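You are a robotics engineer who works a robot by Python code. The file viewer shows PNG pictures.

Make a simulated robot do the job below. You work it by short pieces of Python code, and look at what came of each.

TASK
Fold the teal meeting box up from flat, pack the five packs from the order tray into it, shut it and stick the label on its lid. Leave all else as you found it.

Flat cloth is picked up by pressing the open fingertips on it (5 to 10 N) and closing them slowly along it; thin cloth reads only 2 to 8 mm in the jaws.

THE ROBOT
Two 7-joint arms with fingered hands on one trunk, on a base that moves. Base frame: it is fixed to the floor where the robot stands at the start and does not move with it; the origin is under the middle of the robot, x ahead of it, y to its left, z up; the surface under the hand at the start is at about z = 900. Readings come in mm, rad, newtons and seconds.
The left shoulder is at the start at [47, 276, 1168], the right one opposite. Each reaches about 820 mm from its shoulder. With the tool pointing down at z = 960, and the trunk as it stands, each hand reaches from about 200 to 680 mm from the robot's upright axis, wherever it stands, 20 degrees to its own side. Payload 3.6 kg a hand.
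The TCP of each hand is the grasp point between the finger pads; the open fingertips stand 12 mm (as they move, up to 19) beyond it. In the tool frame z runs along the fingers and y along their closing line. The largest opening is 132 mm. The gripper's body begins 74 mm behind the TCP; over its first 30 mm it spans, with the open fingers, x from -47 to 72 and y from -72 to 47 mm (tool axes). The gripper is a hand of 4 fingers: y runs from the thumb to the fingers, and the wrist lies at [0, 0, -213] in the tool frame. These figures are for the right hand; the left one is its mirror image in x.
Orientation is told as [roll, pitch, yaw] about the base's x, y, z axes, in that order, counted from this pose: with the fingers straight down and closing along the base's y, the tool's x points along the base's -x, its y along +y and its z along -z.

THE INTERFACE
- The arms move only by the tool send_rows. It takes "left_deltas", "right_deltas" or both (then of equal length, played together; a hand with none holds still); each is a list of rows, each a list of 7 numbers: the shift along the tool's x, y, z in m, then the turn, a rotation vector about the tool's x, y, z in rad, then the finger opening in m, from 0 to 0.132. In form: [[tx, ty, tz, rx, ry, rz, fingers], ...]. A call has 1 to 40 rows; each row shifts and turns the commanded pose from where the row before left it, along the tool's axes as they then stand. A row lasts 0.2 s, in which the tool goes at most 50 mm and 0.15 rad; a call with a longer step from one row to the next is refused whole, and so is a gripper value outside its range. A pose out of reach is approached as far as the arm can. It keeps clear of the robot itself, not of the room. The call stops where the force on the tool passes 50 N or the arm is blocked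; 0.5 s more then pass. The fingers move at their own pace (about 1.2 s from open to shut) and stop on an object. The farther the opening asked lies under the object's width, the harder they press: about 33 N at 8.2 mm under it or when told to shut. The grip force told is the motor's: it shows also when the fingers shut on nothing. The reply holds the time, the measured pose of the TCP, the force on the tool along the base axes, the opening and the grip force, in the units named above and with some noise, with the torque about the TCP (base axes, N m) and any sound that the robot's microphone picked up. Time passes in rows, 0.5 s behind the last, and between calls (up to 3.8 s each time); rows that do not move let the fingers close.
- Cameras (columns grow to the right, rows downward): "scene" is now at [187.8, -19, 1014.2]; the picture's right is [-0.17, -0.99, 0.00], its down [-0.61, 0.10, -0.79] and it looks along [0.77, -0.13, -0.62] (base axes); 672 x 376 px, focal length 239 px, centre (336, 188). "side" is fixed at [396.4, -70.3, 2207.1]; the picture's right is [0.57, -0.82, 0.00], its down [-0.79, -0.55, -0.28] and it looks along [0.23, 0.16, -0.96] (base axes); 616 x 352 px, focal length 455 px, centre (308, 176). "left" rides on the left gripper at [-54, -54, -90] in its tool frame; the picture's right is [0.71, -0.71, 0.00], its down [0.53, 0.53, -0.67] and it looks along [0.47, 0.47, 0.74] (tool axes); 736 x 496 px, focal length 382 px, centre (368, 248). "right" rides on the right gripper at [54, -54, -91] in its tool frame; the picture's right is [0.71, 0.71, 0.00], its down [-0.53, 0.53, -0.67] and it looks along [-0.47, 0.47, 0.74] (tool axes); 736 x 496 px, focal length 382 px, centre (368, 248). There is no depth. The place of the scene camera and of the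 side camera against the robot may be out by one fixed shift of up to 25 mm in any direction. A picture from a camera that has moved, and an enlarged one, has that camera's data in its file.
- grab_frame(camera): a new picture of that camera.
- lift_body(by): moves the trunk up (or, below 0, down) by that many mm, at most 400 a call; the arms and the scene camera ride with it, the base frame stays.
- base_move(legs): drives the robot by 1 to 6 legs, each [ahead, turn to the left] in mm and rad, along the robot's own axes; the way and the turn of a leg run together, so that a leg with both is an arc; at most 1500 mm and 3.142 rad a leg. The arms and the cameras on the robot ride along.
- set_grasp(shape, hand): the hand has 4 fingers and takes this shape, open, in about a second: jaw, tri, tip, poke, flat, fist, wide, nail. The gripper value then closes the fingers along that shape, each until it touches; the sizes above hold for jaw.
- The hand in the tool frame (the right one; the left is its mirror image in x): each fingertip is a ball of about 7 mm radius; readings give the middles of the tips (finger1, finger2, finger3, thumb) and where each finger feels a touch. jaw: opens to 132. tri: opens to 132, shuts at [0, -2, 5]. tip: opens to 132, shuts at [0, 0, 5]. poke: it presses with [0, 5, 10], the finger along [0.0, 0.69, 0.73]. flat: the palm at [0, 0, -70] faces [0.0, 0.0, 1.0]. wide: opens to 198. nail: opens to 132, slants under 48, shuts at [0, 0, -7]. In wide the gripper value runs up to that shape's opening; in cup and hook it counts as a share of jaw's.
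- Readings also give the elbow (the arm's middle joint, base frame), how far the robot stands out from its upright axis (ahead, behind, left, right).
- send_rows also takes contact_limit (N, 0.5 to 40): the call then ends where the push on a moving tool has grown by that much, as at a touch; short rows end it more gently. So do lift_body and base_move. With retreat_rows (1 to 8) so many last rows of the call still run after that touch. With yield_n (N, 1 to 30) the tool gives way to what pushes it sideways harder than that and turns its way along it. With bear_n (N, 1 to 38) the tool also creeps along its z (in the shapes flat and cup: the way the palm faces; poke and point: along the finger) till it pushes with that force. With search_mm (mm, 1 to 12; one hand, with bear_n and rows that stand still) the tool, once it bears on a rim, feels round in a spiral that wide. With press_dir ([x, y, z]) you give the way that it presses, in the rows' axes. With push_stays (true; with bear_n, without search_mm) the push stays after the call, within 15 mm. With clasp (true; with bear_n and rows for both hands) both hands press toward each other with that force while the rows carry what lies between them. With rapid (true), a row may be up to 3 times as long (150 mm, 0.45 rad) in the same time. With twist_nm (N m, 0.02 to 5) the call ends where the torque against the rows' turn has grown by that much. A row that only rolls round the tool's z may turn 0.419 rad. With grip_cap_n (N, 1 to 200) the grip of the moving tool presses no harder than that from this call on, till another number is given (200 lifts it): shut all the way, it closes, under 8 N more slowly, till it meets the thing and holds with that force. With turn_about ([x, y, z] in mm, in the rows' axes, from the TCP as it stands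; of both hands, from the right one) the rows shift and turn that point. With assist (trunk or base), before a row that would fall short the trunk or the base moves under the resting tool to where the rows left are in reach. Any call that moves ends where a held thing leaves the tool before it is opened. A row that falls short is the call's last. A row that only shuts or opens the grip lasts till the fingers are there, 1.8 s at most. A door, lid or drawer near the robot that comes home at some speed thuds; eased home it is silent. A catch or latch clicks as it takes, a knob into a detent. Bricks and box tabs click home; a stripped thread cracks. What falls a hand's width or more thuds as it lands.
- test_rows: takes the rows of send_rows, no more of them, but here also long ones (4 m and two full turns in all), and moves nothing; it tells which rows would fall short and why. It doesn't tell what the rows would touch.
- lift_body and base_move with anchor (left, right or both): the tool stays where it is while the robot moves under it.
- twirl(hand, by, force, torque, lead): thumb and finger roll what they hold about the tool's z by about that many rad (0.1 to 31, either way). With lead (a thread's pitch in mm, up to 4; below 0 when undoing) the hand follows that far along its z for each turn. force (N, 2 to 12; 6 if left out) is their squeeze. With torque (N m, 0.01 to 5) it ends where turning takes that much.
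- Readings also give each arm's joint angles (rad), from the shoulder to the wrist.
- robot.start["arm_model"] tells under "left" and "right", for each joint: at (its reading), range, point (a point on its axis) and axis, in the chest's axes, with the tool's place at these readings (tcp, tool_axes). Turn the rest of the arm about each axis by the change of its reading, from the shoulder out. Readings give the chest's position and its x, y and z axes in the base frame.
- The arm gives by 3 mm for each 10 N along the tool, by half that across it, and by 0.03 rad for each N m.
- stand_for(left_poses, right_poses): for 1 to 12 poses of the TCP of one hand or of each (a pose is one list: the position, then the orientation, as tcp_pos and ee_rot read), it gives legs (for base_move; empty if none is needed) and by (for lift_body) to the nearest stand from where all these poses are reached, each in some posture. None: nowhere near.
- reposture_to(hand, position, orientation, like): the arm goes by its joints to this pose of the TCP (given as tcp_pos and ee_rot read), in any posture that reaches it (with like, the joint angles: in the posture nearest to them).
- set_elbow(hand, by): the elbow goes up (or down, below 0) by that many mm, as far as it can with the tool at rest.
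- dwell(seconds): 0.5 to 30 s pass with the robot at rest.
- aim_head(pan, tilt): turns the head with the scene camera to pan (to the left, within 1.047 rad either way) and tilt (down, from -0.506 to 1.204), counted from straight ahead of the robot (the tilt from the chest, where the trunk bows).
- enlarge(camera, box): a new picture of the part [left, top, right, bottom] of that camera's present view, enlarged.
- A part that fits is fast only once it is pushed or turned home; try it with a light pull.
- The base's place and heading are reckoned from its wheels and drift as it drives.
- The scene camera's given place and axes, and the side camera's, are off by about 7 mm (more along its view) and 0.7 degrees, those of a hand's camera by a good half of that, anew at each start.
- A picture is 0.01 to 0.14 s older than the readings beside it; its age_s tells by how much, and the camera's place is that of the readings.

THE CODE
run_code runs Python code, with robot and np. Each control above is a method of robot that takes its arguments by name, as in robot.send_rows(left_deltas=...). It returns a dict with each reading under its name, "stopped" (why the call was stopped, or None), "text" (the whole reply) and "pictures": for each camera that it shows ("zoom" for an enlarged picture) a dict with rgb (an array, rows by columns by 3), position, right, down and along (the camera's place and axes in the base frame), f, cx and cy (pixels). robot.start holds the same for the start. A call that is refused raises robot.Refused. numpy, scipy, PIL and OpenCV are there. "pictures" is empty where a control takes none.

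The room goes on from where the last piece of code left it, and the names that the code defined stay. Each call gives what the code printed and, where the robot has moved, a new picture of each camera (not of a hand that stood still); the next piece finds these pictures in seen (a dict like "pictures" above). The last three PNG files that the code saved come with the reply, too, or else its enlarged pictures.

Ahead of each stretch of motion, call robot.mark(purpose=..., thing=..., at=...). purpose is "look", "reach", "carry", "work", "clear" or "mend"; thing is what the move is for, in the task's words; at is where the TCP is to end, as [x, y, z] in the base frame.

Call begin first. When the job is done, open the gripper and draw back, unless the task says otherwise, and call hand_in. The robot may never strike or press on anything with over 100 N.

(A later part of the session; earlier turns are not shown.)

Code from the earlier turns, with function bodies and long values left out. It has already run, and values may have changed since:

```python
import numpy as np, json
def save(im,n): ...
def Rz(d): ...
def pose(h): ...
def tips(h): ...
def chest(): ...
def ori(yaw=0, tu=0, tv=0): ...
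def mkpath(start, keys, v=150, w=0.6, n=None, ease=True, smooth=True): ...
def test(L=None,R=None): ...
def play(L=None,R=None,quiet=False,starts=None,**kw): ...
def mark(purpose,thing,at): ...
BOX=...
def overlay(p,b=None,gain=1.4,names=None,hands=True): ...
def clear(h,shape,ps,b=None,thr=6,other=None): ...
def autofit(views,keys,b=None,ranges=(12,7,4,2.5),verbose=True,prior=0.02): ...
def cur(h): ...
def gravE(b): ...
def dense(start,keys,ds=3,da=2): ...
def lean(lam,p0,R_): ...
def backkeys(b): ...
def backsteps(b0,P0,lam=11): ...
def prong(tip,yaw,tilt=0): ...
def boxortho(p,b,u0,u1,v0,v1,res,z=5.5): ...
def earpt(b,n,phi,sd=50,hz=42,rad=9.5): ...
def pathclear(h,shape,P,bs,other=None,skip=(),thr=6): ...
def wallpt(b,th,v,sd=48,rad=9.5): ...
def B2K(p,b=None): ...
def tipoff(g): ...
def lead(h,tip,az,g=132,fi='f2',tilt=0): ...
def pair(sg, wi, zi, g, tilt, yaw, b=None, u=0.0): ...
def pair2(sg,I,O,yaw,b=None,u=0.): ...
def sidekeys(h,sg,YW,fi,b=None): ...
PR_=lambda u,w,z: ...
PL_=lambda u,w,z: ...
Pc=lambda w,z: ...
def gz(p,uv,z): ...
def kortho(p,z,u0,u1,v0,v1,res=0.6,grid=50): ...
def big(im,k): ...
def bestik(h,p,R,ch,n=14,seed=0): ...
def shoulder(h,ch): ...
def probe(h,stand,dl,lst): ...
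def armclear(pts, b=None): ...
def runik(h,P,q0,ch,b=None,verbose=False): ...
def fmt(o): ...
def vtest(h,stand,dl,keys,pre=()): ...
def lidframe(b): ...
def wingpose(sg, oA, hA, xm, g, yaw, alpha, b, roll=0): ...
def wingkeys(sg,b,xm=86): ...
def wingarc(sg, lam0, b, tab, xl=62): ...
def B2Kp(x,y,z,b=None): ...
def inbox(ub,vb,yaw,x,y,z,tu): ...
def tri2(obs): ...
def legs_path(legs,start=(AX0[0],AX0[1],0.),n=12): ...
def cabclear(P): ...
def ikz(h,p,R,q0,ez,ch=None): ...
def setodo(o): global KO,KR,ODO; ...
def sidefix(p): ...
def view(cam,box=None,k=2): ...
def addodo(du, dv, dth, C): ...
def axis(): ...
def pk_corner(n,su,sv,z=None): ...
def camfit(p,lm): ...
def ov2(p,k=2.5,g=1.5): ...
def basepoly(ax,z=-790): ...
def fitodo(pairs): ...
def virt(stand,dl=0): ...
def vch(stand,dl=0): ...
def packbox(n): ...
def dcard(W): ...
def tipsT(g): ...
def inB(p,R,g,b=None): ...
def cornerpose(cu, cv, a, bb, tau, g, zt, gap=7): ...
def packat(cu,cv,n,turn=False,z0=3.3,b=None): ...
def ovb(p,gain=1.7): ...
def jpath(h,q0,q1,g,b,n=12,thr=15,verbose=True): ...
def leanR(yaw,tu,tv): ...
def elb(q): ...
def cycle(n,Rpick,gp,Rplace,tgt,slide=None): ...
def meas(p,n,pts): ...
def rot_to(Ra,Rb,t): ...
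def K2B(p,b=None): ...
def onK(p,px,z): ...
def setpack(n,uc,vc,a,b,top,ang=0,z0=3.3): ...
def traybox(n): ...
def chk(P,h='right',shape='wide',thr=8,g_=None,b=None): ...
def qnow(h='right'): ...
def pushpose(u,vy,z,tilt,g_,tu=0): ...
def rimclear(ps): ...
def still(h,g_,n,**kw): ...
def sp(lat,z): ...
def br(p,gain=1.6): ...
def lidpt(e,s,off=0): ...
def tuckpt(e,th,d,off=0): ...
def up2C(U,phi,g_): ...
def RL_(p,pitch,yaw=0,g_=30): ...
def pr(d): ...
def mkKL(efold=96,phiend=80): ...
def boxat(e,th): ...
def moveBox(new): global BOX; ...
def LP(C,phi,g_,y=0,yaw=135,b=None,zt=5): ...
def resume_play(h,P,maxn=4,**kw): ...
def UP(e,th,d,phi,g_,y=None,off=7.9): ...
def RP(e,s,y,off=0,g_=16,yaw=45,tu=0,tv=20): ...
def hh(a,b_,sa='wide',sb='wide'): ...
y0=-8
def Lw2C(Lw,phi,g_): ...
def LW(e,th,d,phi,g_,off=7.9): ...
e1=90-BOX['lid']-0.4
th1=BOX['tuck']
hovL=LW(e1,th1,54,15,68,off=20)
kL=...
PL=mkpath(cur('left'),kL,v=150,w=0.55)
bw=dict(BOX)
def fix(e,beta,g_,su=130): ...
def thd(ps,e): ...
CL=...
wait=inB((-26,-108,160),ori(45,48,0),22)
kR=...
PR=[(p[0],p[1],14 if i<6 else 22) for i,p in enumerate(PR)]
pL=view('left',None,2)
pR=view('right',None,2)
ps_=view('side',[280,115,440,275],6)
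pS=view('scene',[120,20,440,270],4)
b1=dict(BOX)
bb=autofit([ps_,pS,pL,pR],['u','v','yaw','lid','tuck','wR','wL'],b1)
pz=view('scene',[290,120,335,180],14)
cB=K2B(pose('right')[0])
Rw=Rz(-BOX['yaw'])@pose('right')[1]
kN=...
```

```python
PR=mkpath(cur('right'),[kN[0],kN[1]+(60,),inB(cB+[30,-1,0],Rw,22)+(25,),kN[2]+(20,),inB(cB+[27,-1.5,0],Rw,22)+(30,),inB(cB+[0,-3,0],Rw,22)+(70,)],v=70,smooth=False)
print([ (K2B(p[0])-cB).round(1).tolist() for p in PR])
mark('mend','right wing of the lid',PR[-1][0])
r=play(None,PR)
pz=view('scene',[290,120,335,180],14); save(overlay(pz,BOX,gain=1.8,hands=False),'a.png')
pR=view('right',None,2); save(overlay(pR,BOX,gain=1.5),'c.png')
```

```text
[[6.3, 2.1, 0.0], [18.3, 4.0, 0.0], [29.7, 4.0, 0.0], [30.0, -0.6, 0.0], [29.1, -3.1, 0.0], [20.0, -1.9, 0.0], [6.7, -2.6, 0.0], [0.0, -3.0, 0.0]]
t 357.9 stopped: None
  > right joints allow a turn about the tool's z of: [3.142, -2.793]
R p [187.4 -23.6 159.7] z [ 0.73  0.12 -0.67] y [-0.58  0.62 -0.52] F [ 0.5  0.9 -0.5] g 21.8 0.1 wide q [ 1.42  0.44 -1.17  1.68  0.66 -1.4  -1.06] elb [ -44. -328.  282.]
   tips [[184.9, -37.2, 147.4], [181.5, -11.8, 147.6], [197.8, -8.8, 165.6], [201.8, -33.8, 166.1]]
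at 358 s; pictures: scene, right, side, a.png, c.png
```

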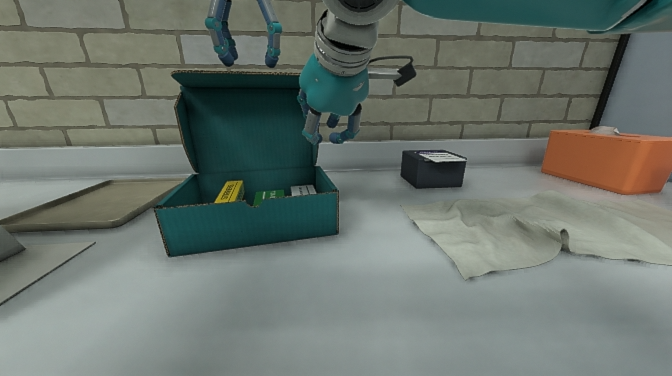

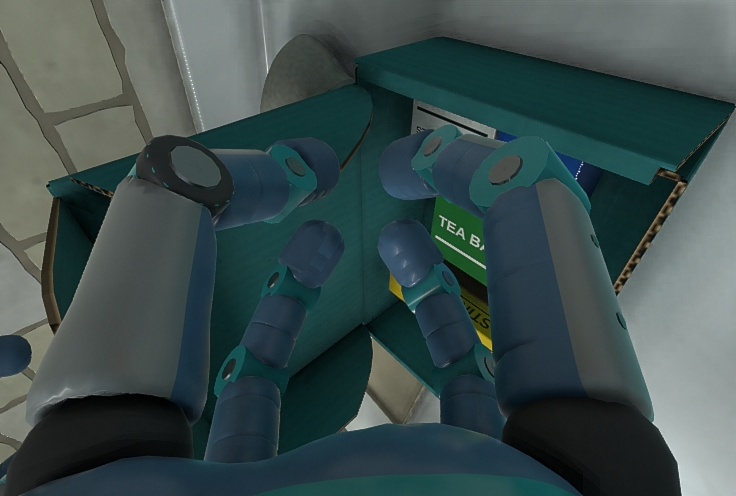

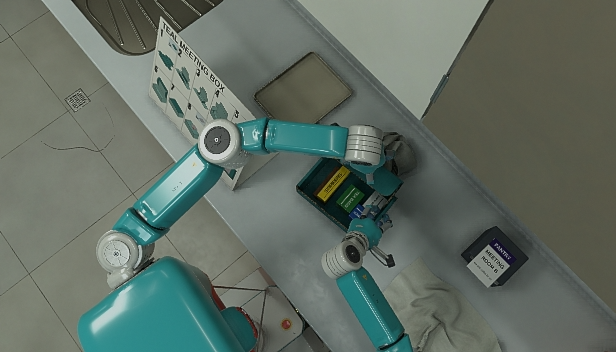

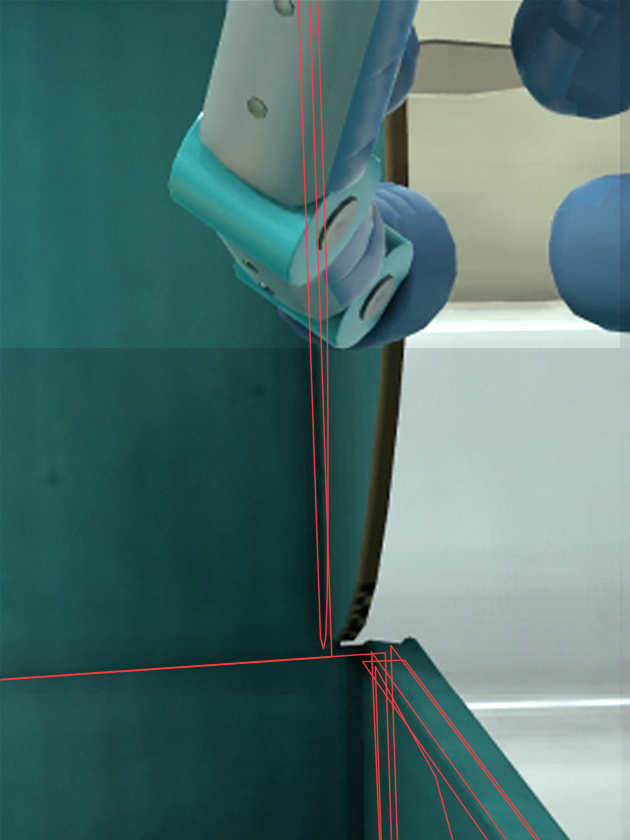

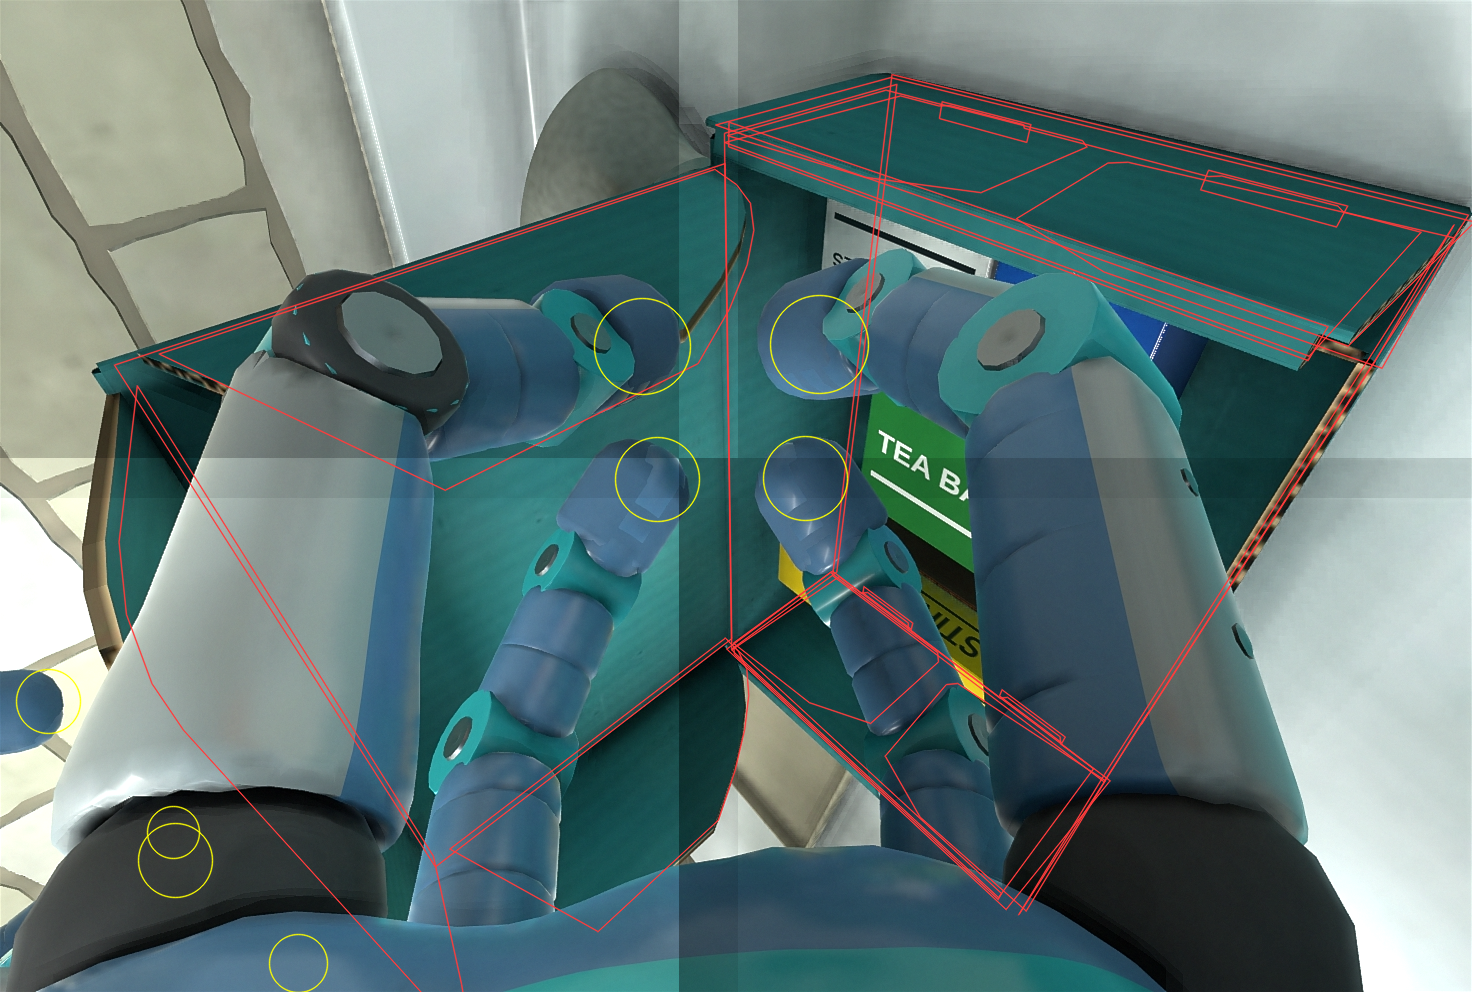

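```python
BOX['wR']=90.5
e1=90-BOX['lid']-0.4; th1=BOX['tuck']
def thd(ps,e):
    t=np.array([K2B(ps[0]+ps[1]@v_) for v_ in tipsT(ps[2]).values()]); ax_=Rz(-BOX['yaw'])@ps[1][:,2]; lat=np.array([-ax_[2],0,ax_[0]]); o=np.argsort(t@lat)
    Lw=t[o[:2]].mean(0)[[0,2]]; U=t[o[2:]].mean(0)[[0,2]]
    v_=Lw-lidpt(e,150); rho=np.linalg.norm(v_); a=np.degrees(np.arctan2(v_[1],-v_[0]))
    w_=U-lidpt(e,0); er=np.radians(e)
    return dict(th=round(e-a+np.degrees(np.arcsin(7.9/rho)),1),d=round((rho**2-7.9**2)**.5,1),su=round(w_@[-np.cos(er),np.sin(er)],1),off=round(w_@[np.sin(er),np.cos(er)],1))
ES=[e1,85,81,76,70,64,58]
CL=[LW(e1,th1,53,15,68),LW(85,84,51.6,15,68),LW(81,94,50,15,68),LW(76,102,48.6,15,68),LW(70,107,47.4,15,68),LW(64,108,47.5,16,68),fix(58,12.5,68)]
for p,e in zip(CL,ES): print(e,{k_:float(v_) for k_,v_ in thd(p,e).items()},K2B(p[0]).round(0))
preR=(np.array([200.,-303,135]),ori(90,68,0),22)
PR=mkpath(cur('right'),[inB((-42,-190,158),ori(50,50,0),22),preR],v=190,w=0.6)
PL=mkpath(cur('left'),[CL[0]+(45,)]+CL[1:],v=50,w=0.4)
print(len(PL),len(PR)); chk(PR,'right',thr=15,b=boxat(80,95)); print(pr(runik('right',PR,qnow(),chest(),BOX)[1])); t_=test(PL,PR)
```

```text
87.8 {'th': 73.8, 'd': 53.0, 'su': 185.2, 'off': 7.9} [ 47.  -8. 258.]
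85 {'th': 84.0, 'd': 51.6, 'su': 173.3, 'off': 6.6} [ 38.  -8. 246.]
81 {'th': 94.0, 'd': 50.0, 'su': 160.5, 'off': 7.2} [ 29.  -8. 232.]
76 {'th': 102.0, 'd': 48.6, 'su': 148.6, 'off': 8.8} [ 19.  -8. 219.]
70 {'th': 107.0, 'd': 47.4, 'su': 138.6, 'off': 10.1} [  9.  -8. 207.]
64 {'th': 108.0, 'd': 47.5, 'su': 132.8, 'off': 9.5} [ -3.  -8. 196.]
58 {'th': 107.9, 'd': 48.6, 'su': 130.0, 'off': 7.9} [-15.  -8. 185.]
12 9
0 [186. -43. 160.] [('f3m', 'tuck', 14.6), ('f3d', 'wR', 5.4)]
{'err': 0.0, 'ea': 0.0, 'marg': 0.47, 'j': 4.0, 'at': [192.0, -255.0, 144.0], 'card': 350.0, 'lid': 161.0, 'ez': 281.0}
TEST every row is in reach
left fingertips at the last pose, as now bent (base frame): [[654.0, 63.0, 1071.0], [650.0, 6.0, 1071.0], [704.0, 2.0, 1090.0], [707.0, 59.0, 1090.0]]
right fingertips at the last pose, as now bent (base frame): [[605.0, -362.0, 1034.0], [603.0, -343.0, 1018.0], [613.0, -327.0, 1034.0], [616.0, -346.0, 1050.0]]
at 358 s; pictures: scene, side
```

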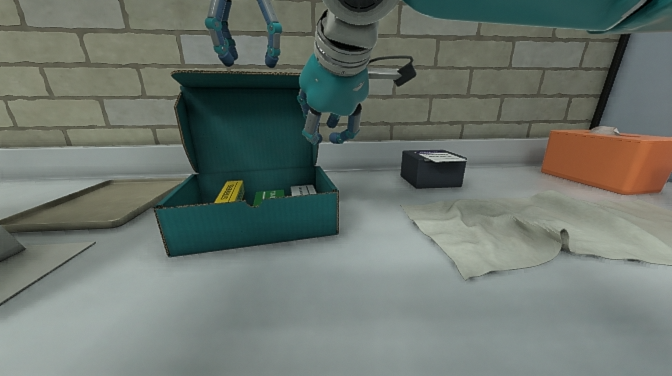

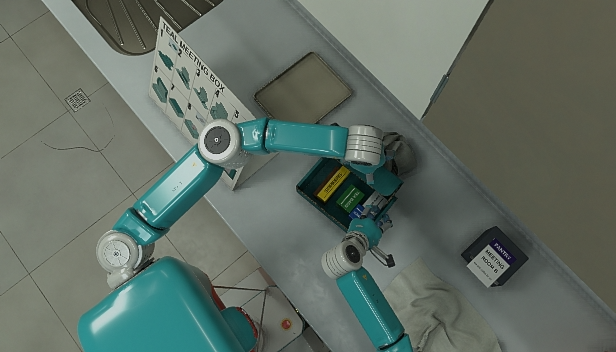

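```python
G=74
def fix2(e,th,d,g_=G,off=7.9):
    D=(g_/2+7)*2**.5; Lw=tuckpt(e,th,d,7.9); w_=Lw-lidpt(e,0); er=np.radians(e)
    sL=w_@[-np.cos(er),np.sin(er)]; hL=w_@[np.sin(er),np.cos(er)]; beta=np.degrees(np.arccos((off-hL)/D))
    return fix(e,beta,g_,su=sL-D*np.sin(np.radians(beta))) if off==7.9 else LP(Lw2C(Lw,90-beta-e,g_),90-beta-e,g_,y=y0)
ES=[e1,85,81,76,70,63,56,48]
CL=[LW(e1,th1,53,15,G),LW(85,84,51.6,15,G),LW(81,94,50,15,G),LW(76,102,48.6,15,G),LW(70,106,47.5,14,G),LW(63,108,46.5,13,G),LW(56,108,45.8,13,G),fix2(48,108,45.8)]
for p,e in zip(CL+[fix2(38,108,45.8),fix2(29,106.5,45.8)],ES+[38,29]): print(e,{k_:float(v_) for k_,v_ in thd(p,e).items()},K2B(p[0]).round(0),round(np.degrees(np.arctan2((Rz(-BOX['yaw'])@p[1])[0,2],-p[1][2,2]))))
PL=mkpath(cur('left'),[CL[0]+(45,)]+CL[1:6],v=50,w=0.4); PL=[(p[0],p[1],G) for p in PL]
print(len(PL),pr(runik('left',PL+[fix2(e,107,46) for e in (48,38,29,24)],qnow('left'),chest(),BOX)[1])); t_=test(PL,PR)
```

```text
87.8 {'th': 73.8, 'd': 53.0, 'su': 186.2, 'off': 12.0} [ 49.  -8. 259.] 15
85 {'th': 84.0, 'd': 51.6, 'su': 174.1, 'off': 10.8} [ 40.  -8. 247.] 15
81 {'th': 94.0, 'd': 50.0, 'su': 160.9, 'off': 11.5} [ 31.  -8. 233.] 15
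76 {'th': 102.0, 'd': 48.6, 'su': 148.7, 'off': 13.0} [ 21.  -8. 220.] 15
70 {'th': 106.0, 'd': 47.5, 'su': 138.0, 'off': 14.0} [ 11.  -8. 207.] 14
63 {'th': 108.0, 'd': 46.5, 'su': 128.1, 'off': 13.7} [ -1.  -8. 194.] 13
56 {'th': 108.0, 'd': 45.8, 'su': 121.1, 'off': 12.1} [-13.  -8. 180.] 13
48 {'th': 108.0, 'd': 45.8, 'su': 112.3, 'off': 7.9} [-25.  -8. 163.] 12
38 {'th': 108.0, 'd': 45.8, 'su': 112.3, 'off': 7.9} [-38.  -8. 144.] 22
29 {'th': 106.5, 'd': 45.8, 'su': 113.7, 'off': 7.9} [-49.  -8. 126.] 31
11 {'err': 0.0, 'ea': 0.0, 'marg': 0.36, 'j': 6.0, 'at': [244.0, 90.0, 265.0], 'card': 58.0, 'lid': 104.0, 'ez': 343.0}
TEST every row is in reach
left fingertips at the last pose, as now bent (base frame): [[666.0, 62.0, 1083.0], [662.0, 5.0, 1083.0], [718.0, 1.0, 1095.0], [721.0, 58.0, 1096.0]]
right fingertips at the last pose, as now bent (base frame): [[605.0, -362.0, 1034.0], [603.0, -343.0, 1018.0], [613.0, -327.0, 1034.0], [616.0, -346.0, 1050.0]]
at 358 s; pictures: scene, side
```

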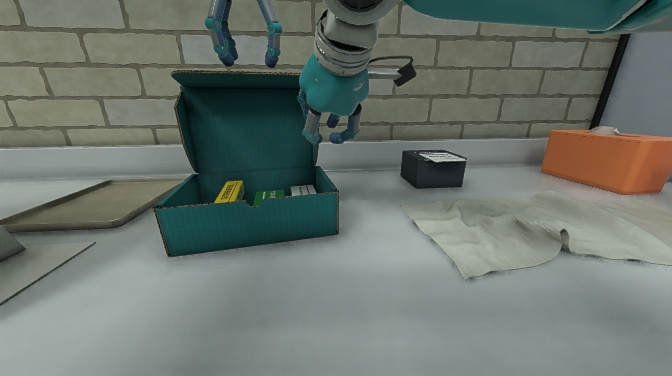

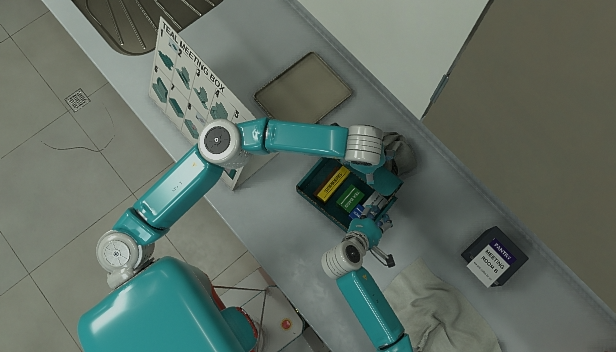

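```python
mark('work','lid of the teal meeting box',PL[-1][0])
r=play(PL,PR); print(r['left_wrist_torque'])
def fitnow(e,th,keys=('u','v','yaw','lid','tuck')):
    global pL,ps_,pS
    pL=view('left',None,2); ps_=view('side',[280,115,440,275],6); pS=view('scene',[120,20,440,270],4)
    bb=autofit([ps_,pS,pL],list(keys),boxat(e,th))
    save(overlay(pL,bb,gain=1.3),'a.png'); save(overlay(ps_,bb,gain=1.7),'b.png'); save(overlay(pS,bb,gain=1.5),'c.png'); return bb
bb=fitnow(63,108)
```

```text
t 360.5 stopped: None
  > left_touch: [[-44.7, -4.0, 13.3], [3.1, 45.1, 13.3], -, -]
  > left joints allow a turn about the tool's z of: [5.061, -0.873]
  > right joints allow a turn about the tool's z of: [5.061, -2.443]
L p [195.   81.8 195.4] z [ 0.22  0.03 -0.97] y [-0.57 -0.81 -0.16] F [-0.3 -0.7  2.1] g 73.6 0.0 wide q [ 1.66  0.66 -1.25  1.36 -1.64  1.6   2.05] elb [ -4. 319. 373.]
   tips [[161.4, 108.3, 182.8], [171.6, 46.8, 183.2], [230.5, 56.2, 196.7], [221.6, 118.1, 197.5]]
R p [ 198.8 -302.8  134.1] z [ 0.93  0.   -0.37] y [-0.37 -0.   -0.93] F [-0.3 -0.6 -0.2] g 21.8 0.1 wide q [ 1.18  1.17 -1.39  2.03  0.13 -0.99 -1.49] elb [-165. -528.  297.]
   tips [[203.5, -320.7, 132.9], [197.3, -302.3, 116.3], [203.9, -284.6, 131.9], [210.3, -302.2, 149.0]]
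[-0.01, 0.09, -0.01]
{'u': (195.3, 1.0), 'v': (90.4, 0.3), 'yaw': (9.4, 0.4), 'lid': (23.7, 0.7), 'tuck': (107.1, 1.7)} n 256 med 0.36
at 361 s; pictures: scene, right, left, side, a.png, b.png, c.png
```

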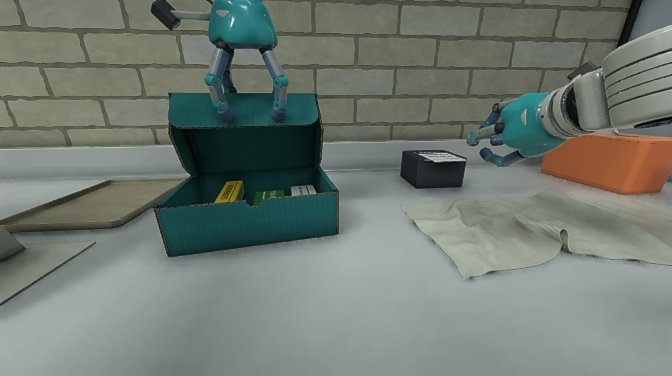

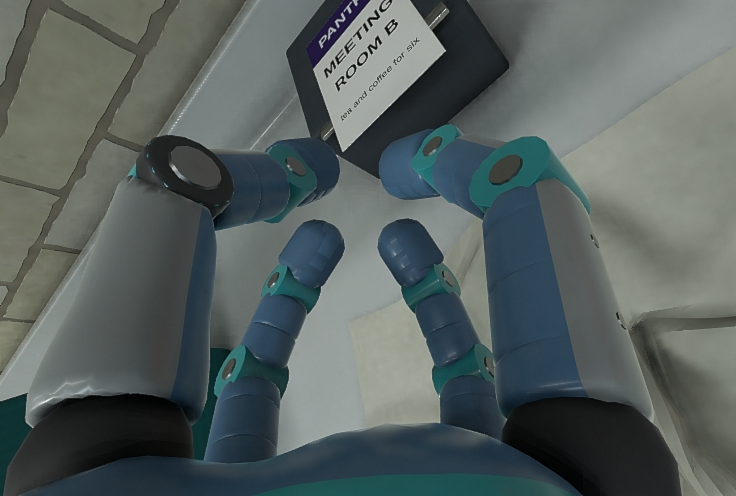

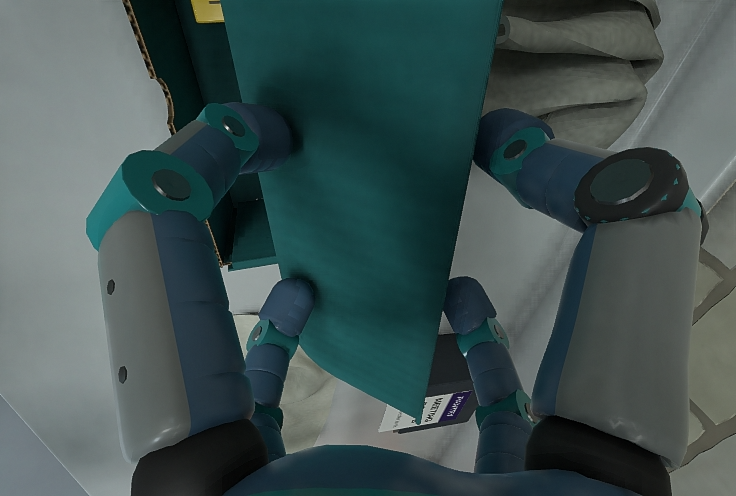

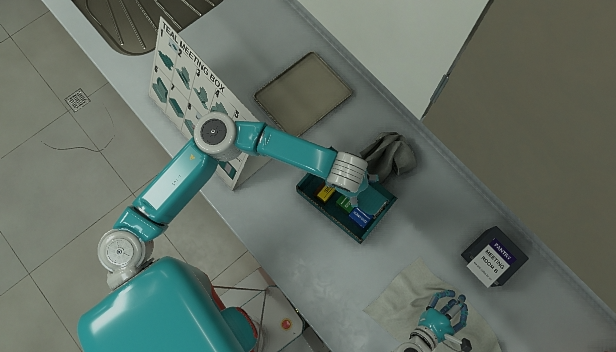

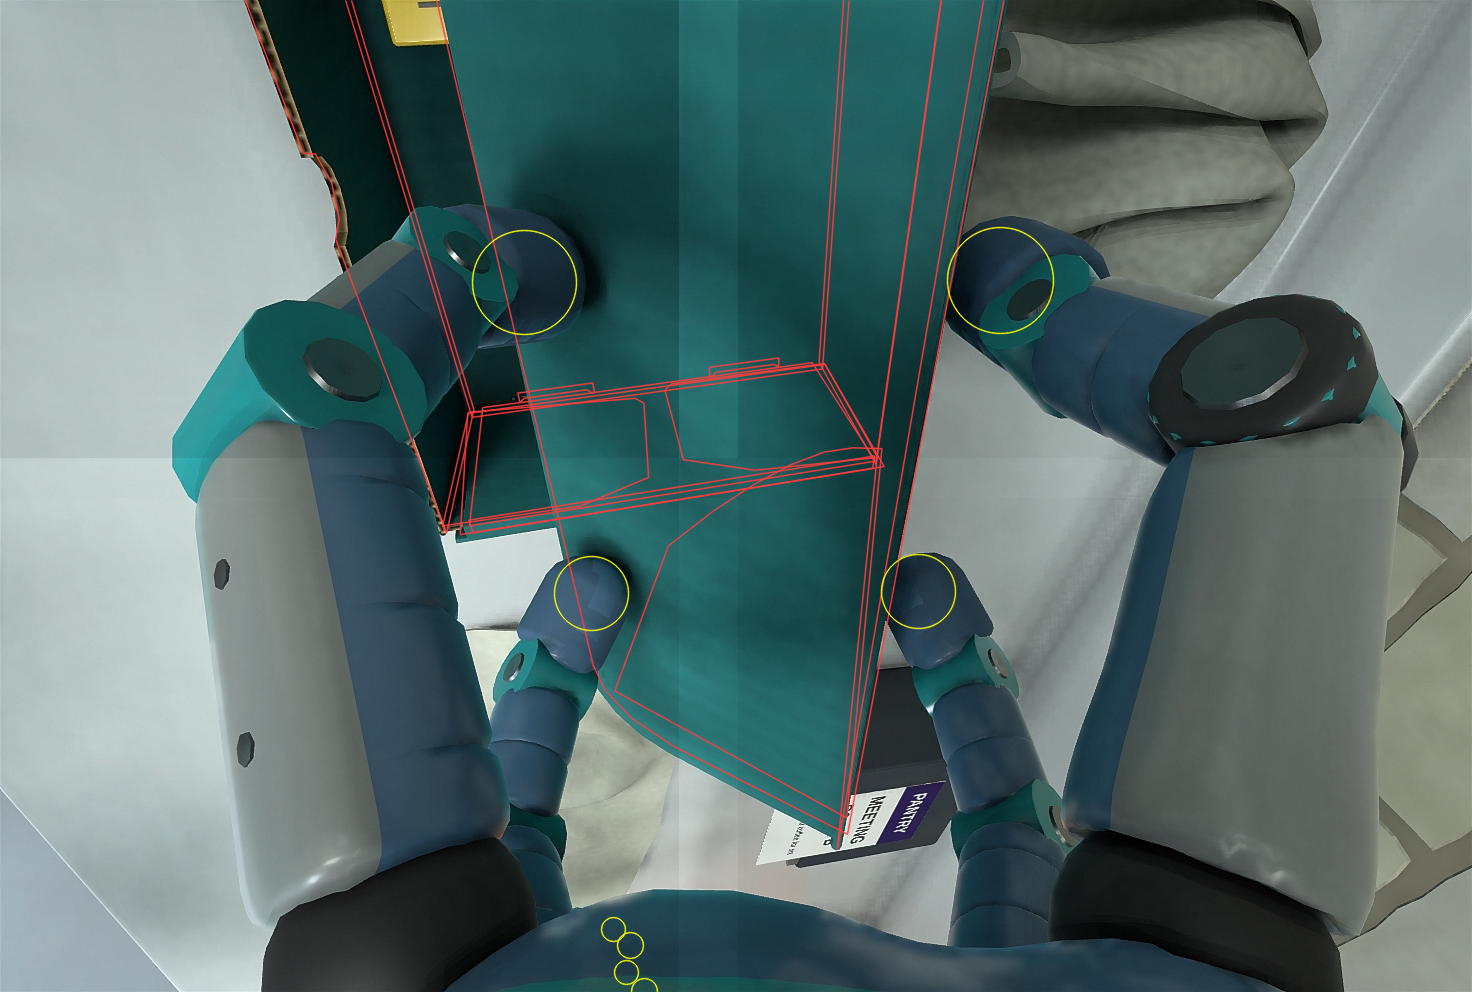

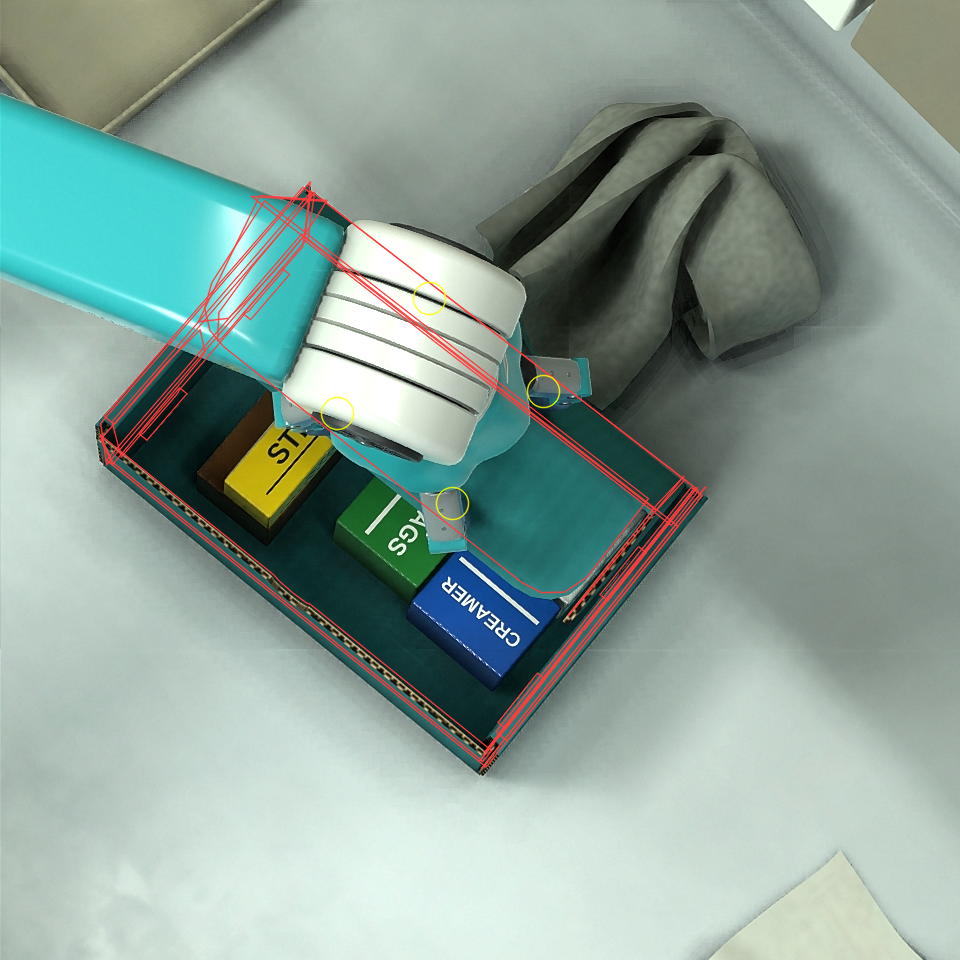

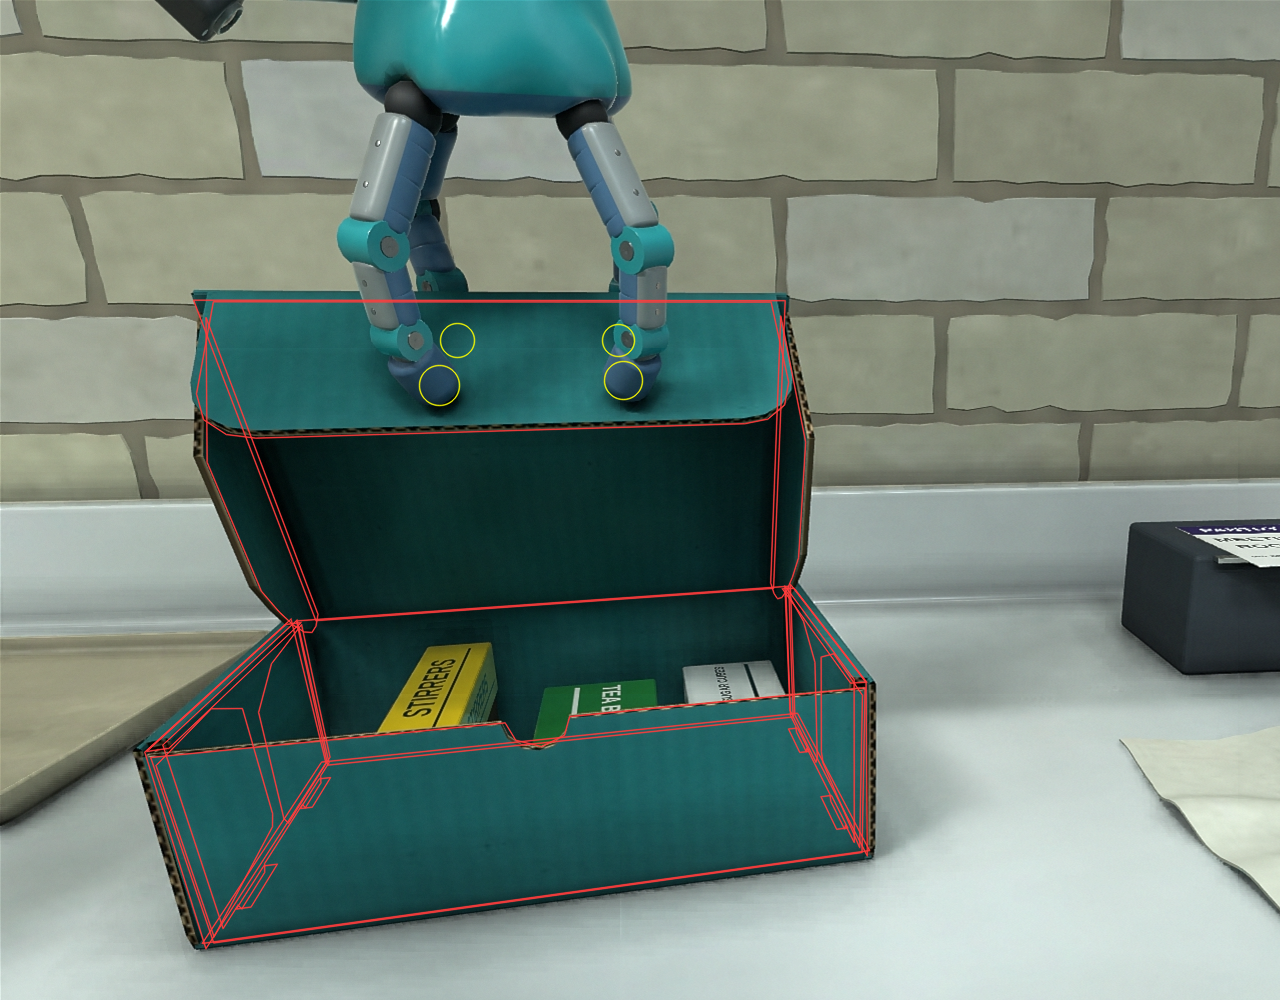

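```python
print(thd(cur('left'),65.8))
keys=[LW(56,108,46.5,13,G),fix2(48,108,45.8),fix2(40,108,45.8),fix2(33,107.5,45.8)]
PL=mkpath(cur('left'),keys,v=45,w=0.35); print(len(PL))
r=play(PL,None); print(r['left_wrist_torque'])
bb=fitnow(33,107.5)
```

```text
{'th': np.float64(107.8), 'd': np.float64(52.8), 'su': np.float64(129.3), 'off': np.float64(8.4)}
10
t 363.0 stopped: None
  > left_touch: [[-44.7, -3.8, 13.8], -, [39.8, 4.0, 7.2], [-4.0, -40.6, 8.1]]
  > left joints allow a turn about the tool's z of: [5.585, -0.873]
L p [151.2  75.3 133.6] z [ 0.45  0.07 -0.89] y [-0.51 -0.8  -0.32] F [-1.1 -0.7  2.6] g 74.5 0.0 wide q [ 1.57  0.72 -1.36  1.79 -1.95  1.51  2.45] elb [ -3. 347. 348.]
   tips [[121.3, 101.9, 114.1], [132.0, 40.6, 115.0], [185.9, 49.4, 144.1], [176.0, 111.6, 143.3]]
[-0.01, 0.06, 0.01]
{'u': (194.7, 0.9), 'v': (90.2, 0.4), 'yaw': (8.8, 0.4), 'lid': (56.1, 0.3), 'tuck': (105.6, 1.8)} n 178 med 0.56
at 363 s; pictures: scene, left, side, a.png, b.png, c.png
```

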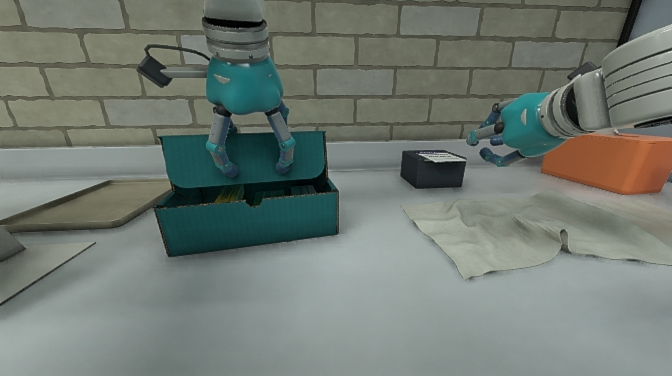

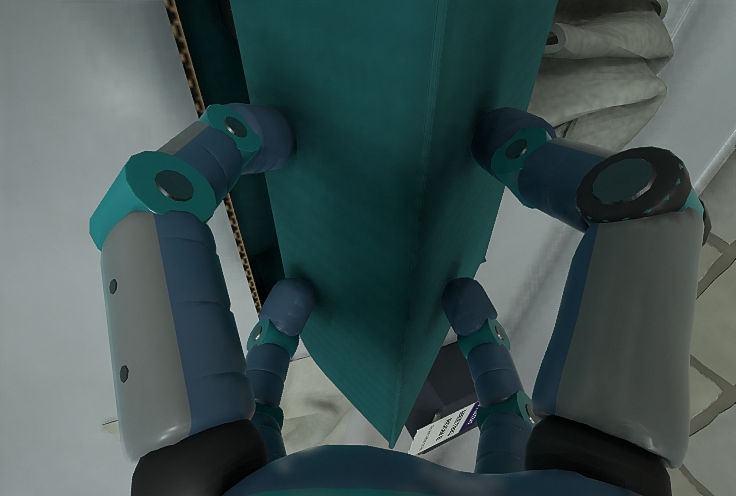

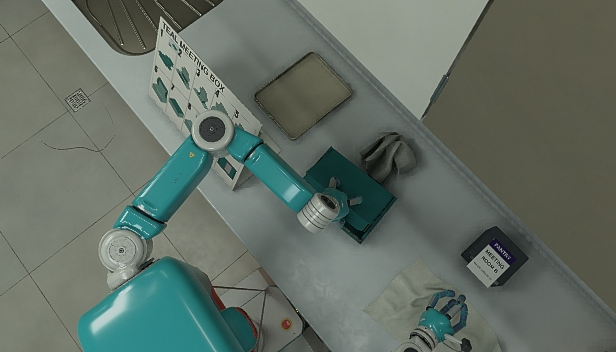

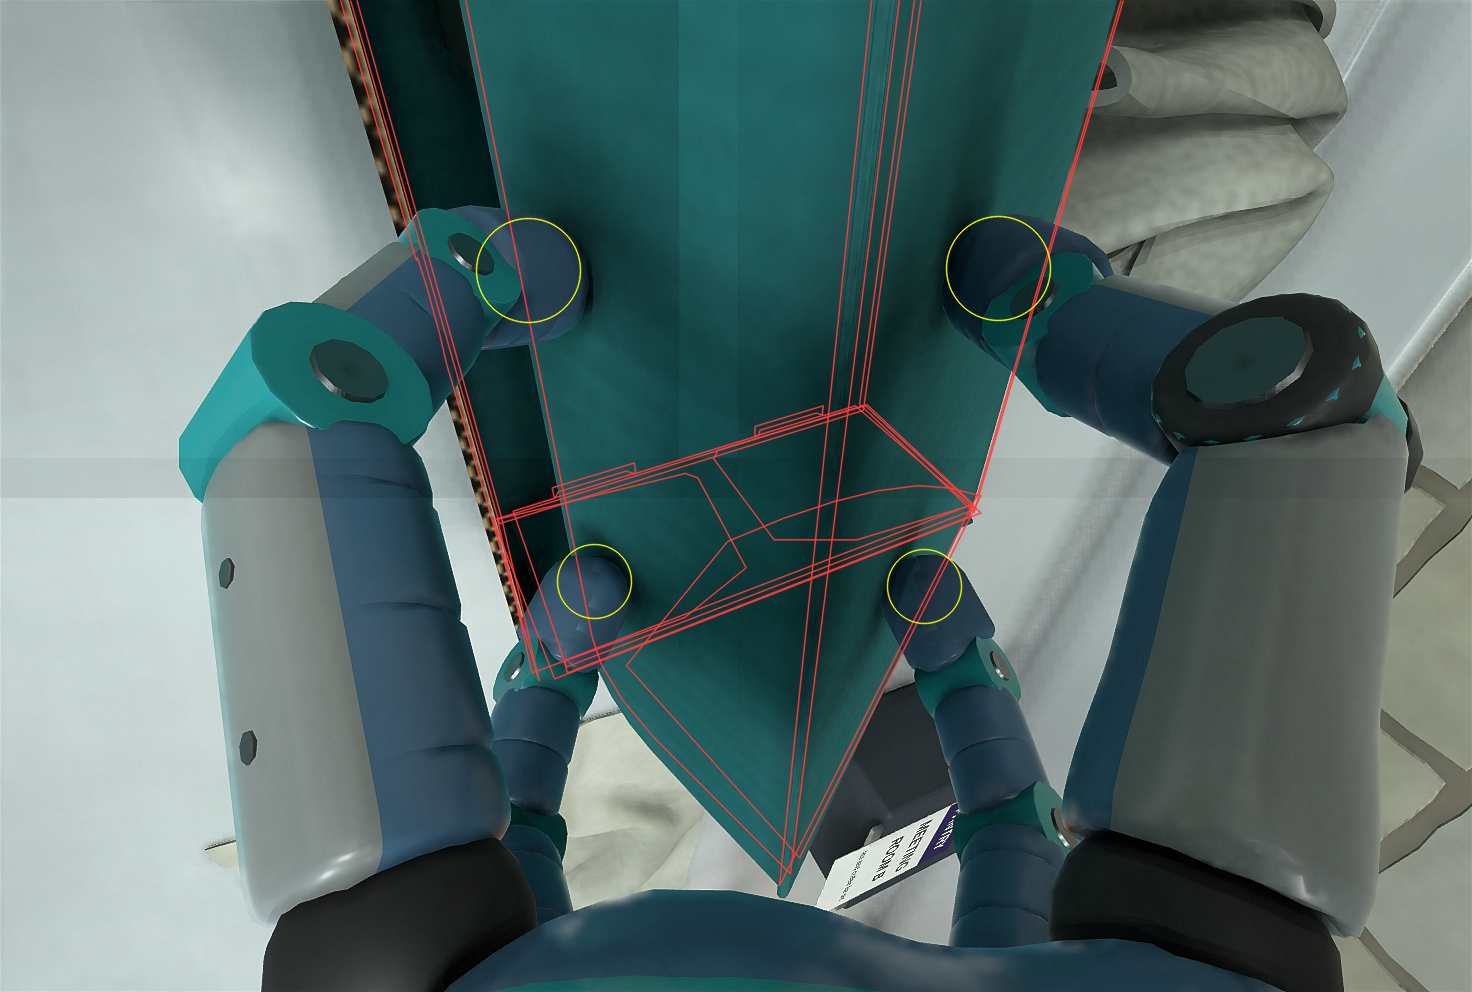

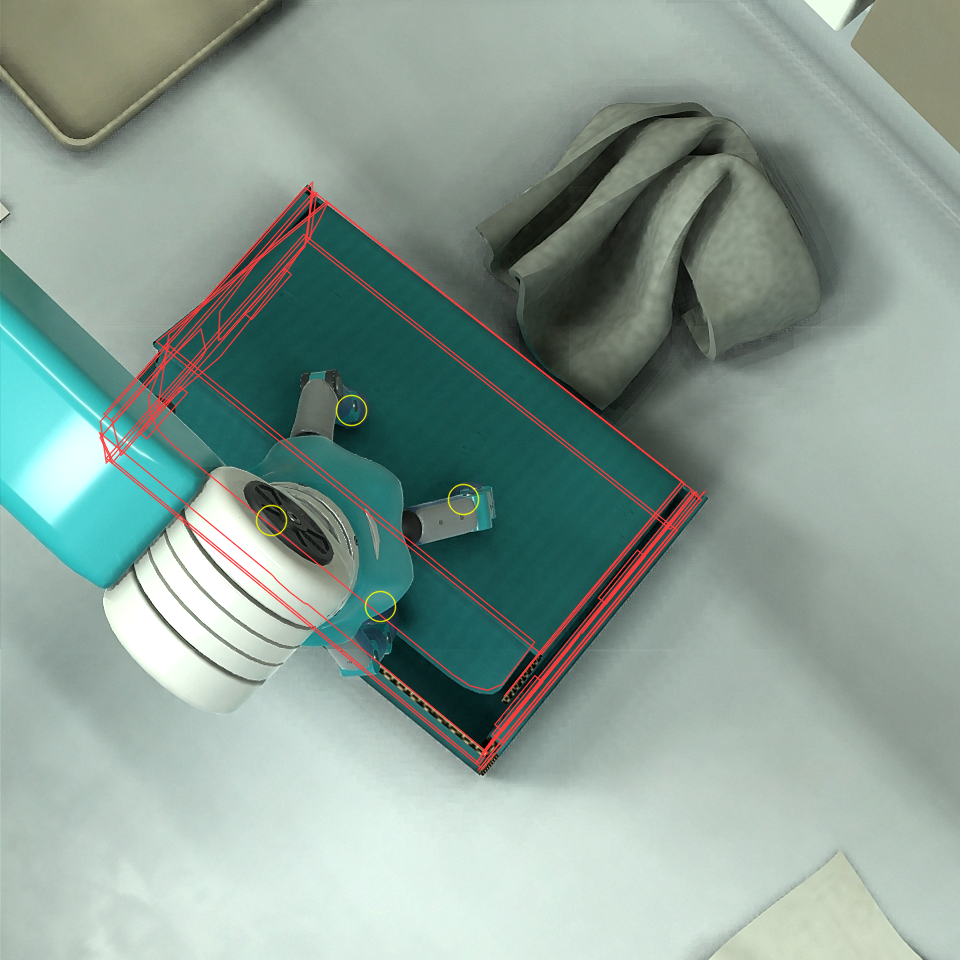

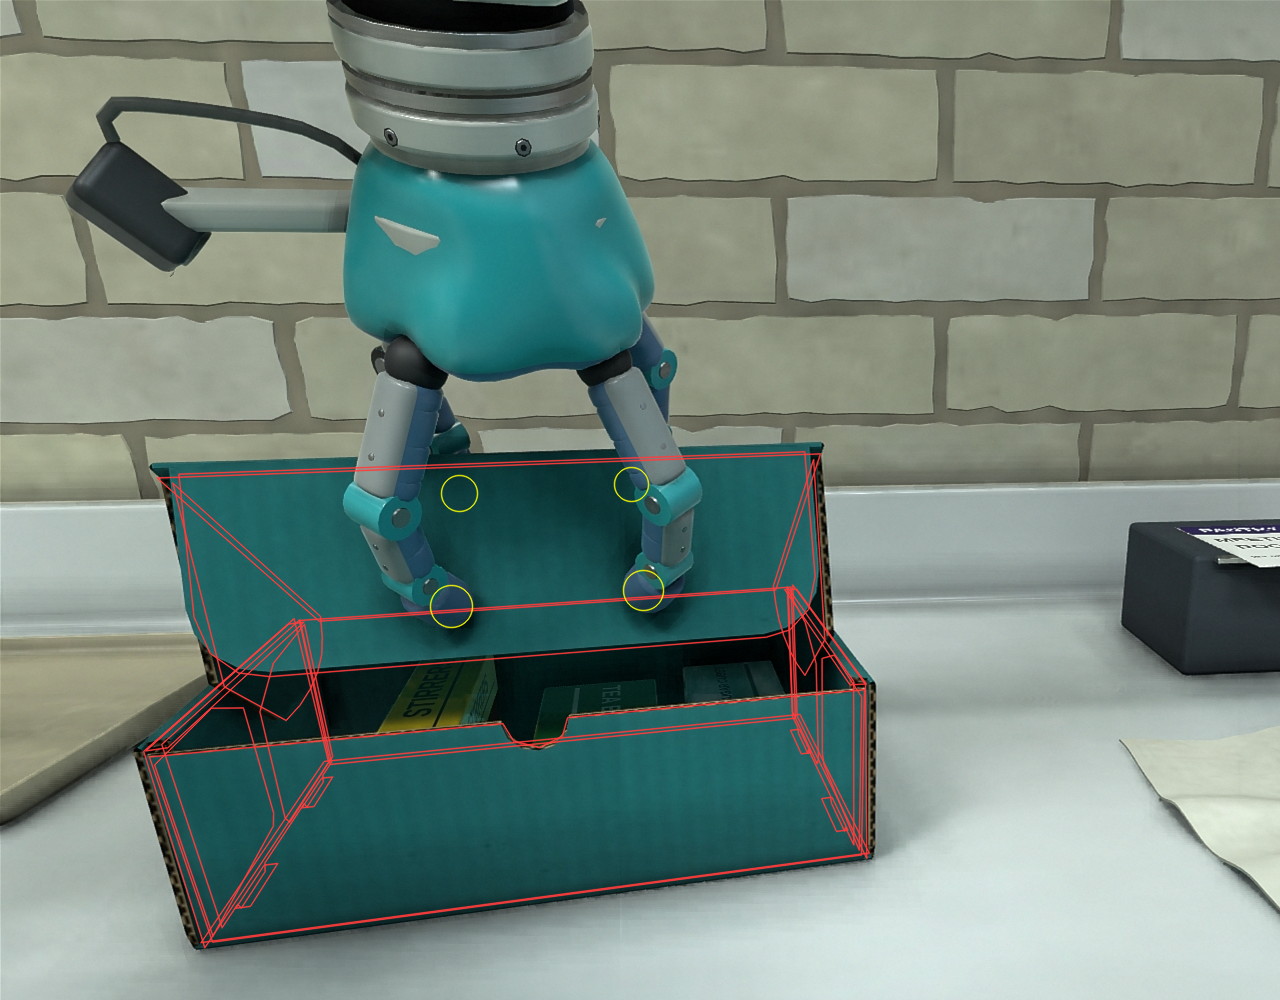

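```python
print(thd(cur('left'),33.5))
PL=mkpath(cur('left'),[fix2(28,107,45.8),fix2(22,106,45.8)],v=35,w=0.3); print(len(PL),clear('left','wide',PL[-1],boxat(22.5,105),thr=8))
r=play(PL,None); print(r['left_wrist_torque'])
bb=fitnow(22.5,105)
```

```text
{'th': np.float64(107.2), 'd': np.float64(48.3), 'su': np.float64(112.8), 'off': np.float64(5.8)}
5 [('f1T', 'front', 5.1), ('f2T', 'front', 5.1), ('f3T', 'lid', -1.9), ('thT', 'lid', -1.9), ('f1T', 'tuck', -2.6), ('f2T', 'tuck', -2.6)]
t 364.6 stopped: None
  > left_touch: [[-43.9, -4.4, 13.3], [4.5, 45.0, 13.4], [41.0, 2.7, 8.1], [-3.0, -40.0, 8.6]]
  > left joints allow a turn about the tool's z of: [6.109, -0.873]
L p [140.   72.7 112.2] z [ 0.61  0.1  -0.79] y [-0.44 -0.78 -0.44] F [-1.1 -0.8  1.6] g 74.0 0.1 wide q [ 1.55  0.68 -1.46  1.93 -2.21  1.55  2.65] elb [ -2. 340. 337.]
   tips [[114.9, 99.6, 89.8], [124.6, 38.9, 88.9], [172.0, 46.1, 128.1], [162.7, 107.9, 127.2]]
[0.04, 0.03, 0.0]
{'u': (196.0, 0.6), 'v': (90.5, 0.5), 'yaw': (8.8, 0.4), 'lid': (64.3, 0.2), 'tuck': (96.2, 0.8)} n 198 med 0.38
at 365 s; pictures: scene, left, side, a.png, b.png, c.png
```

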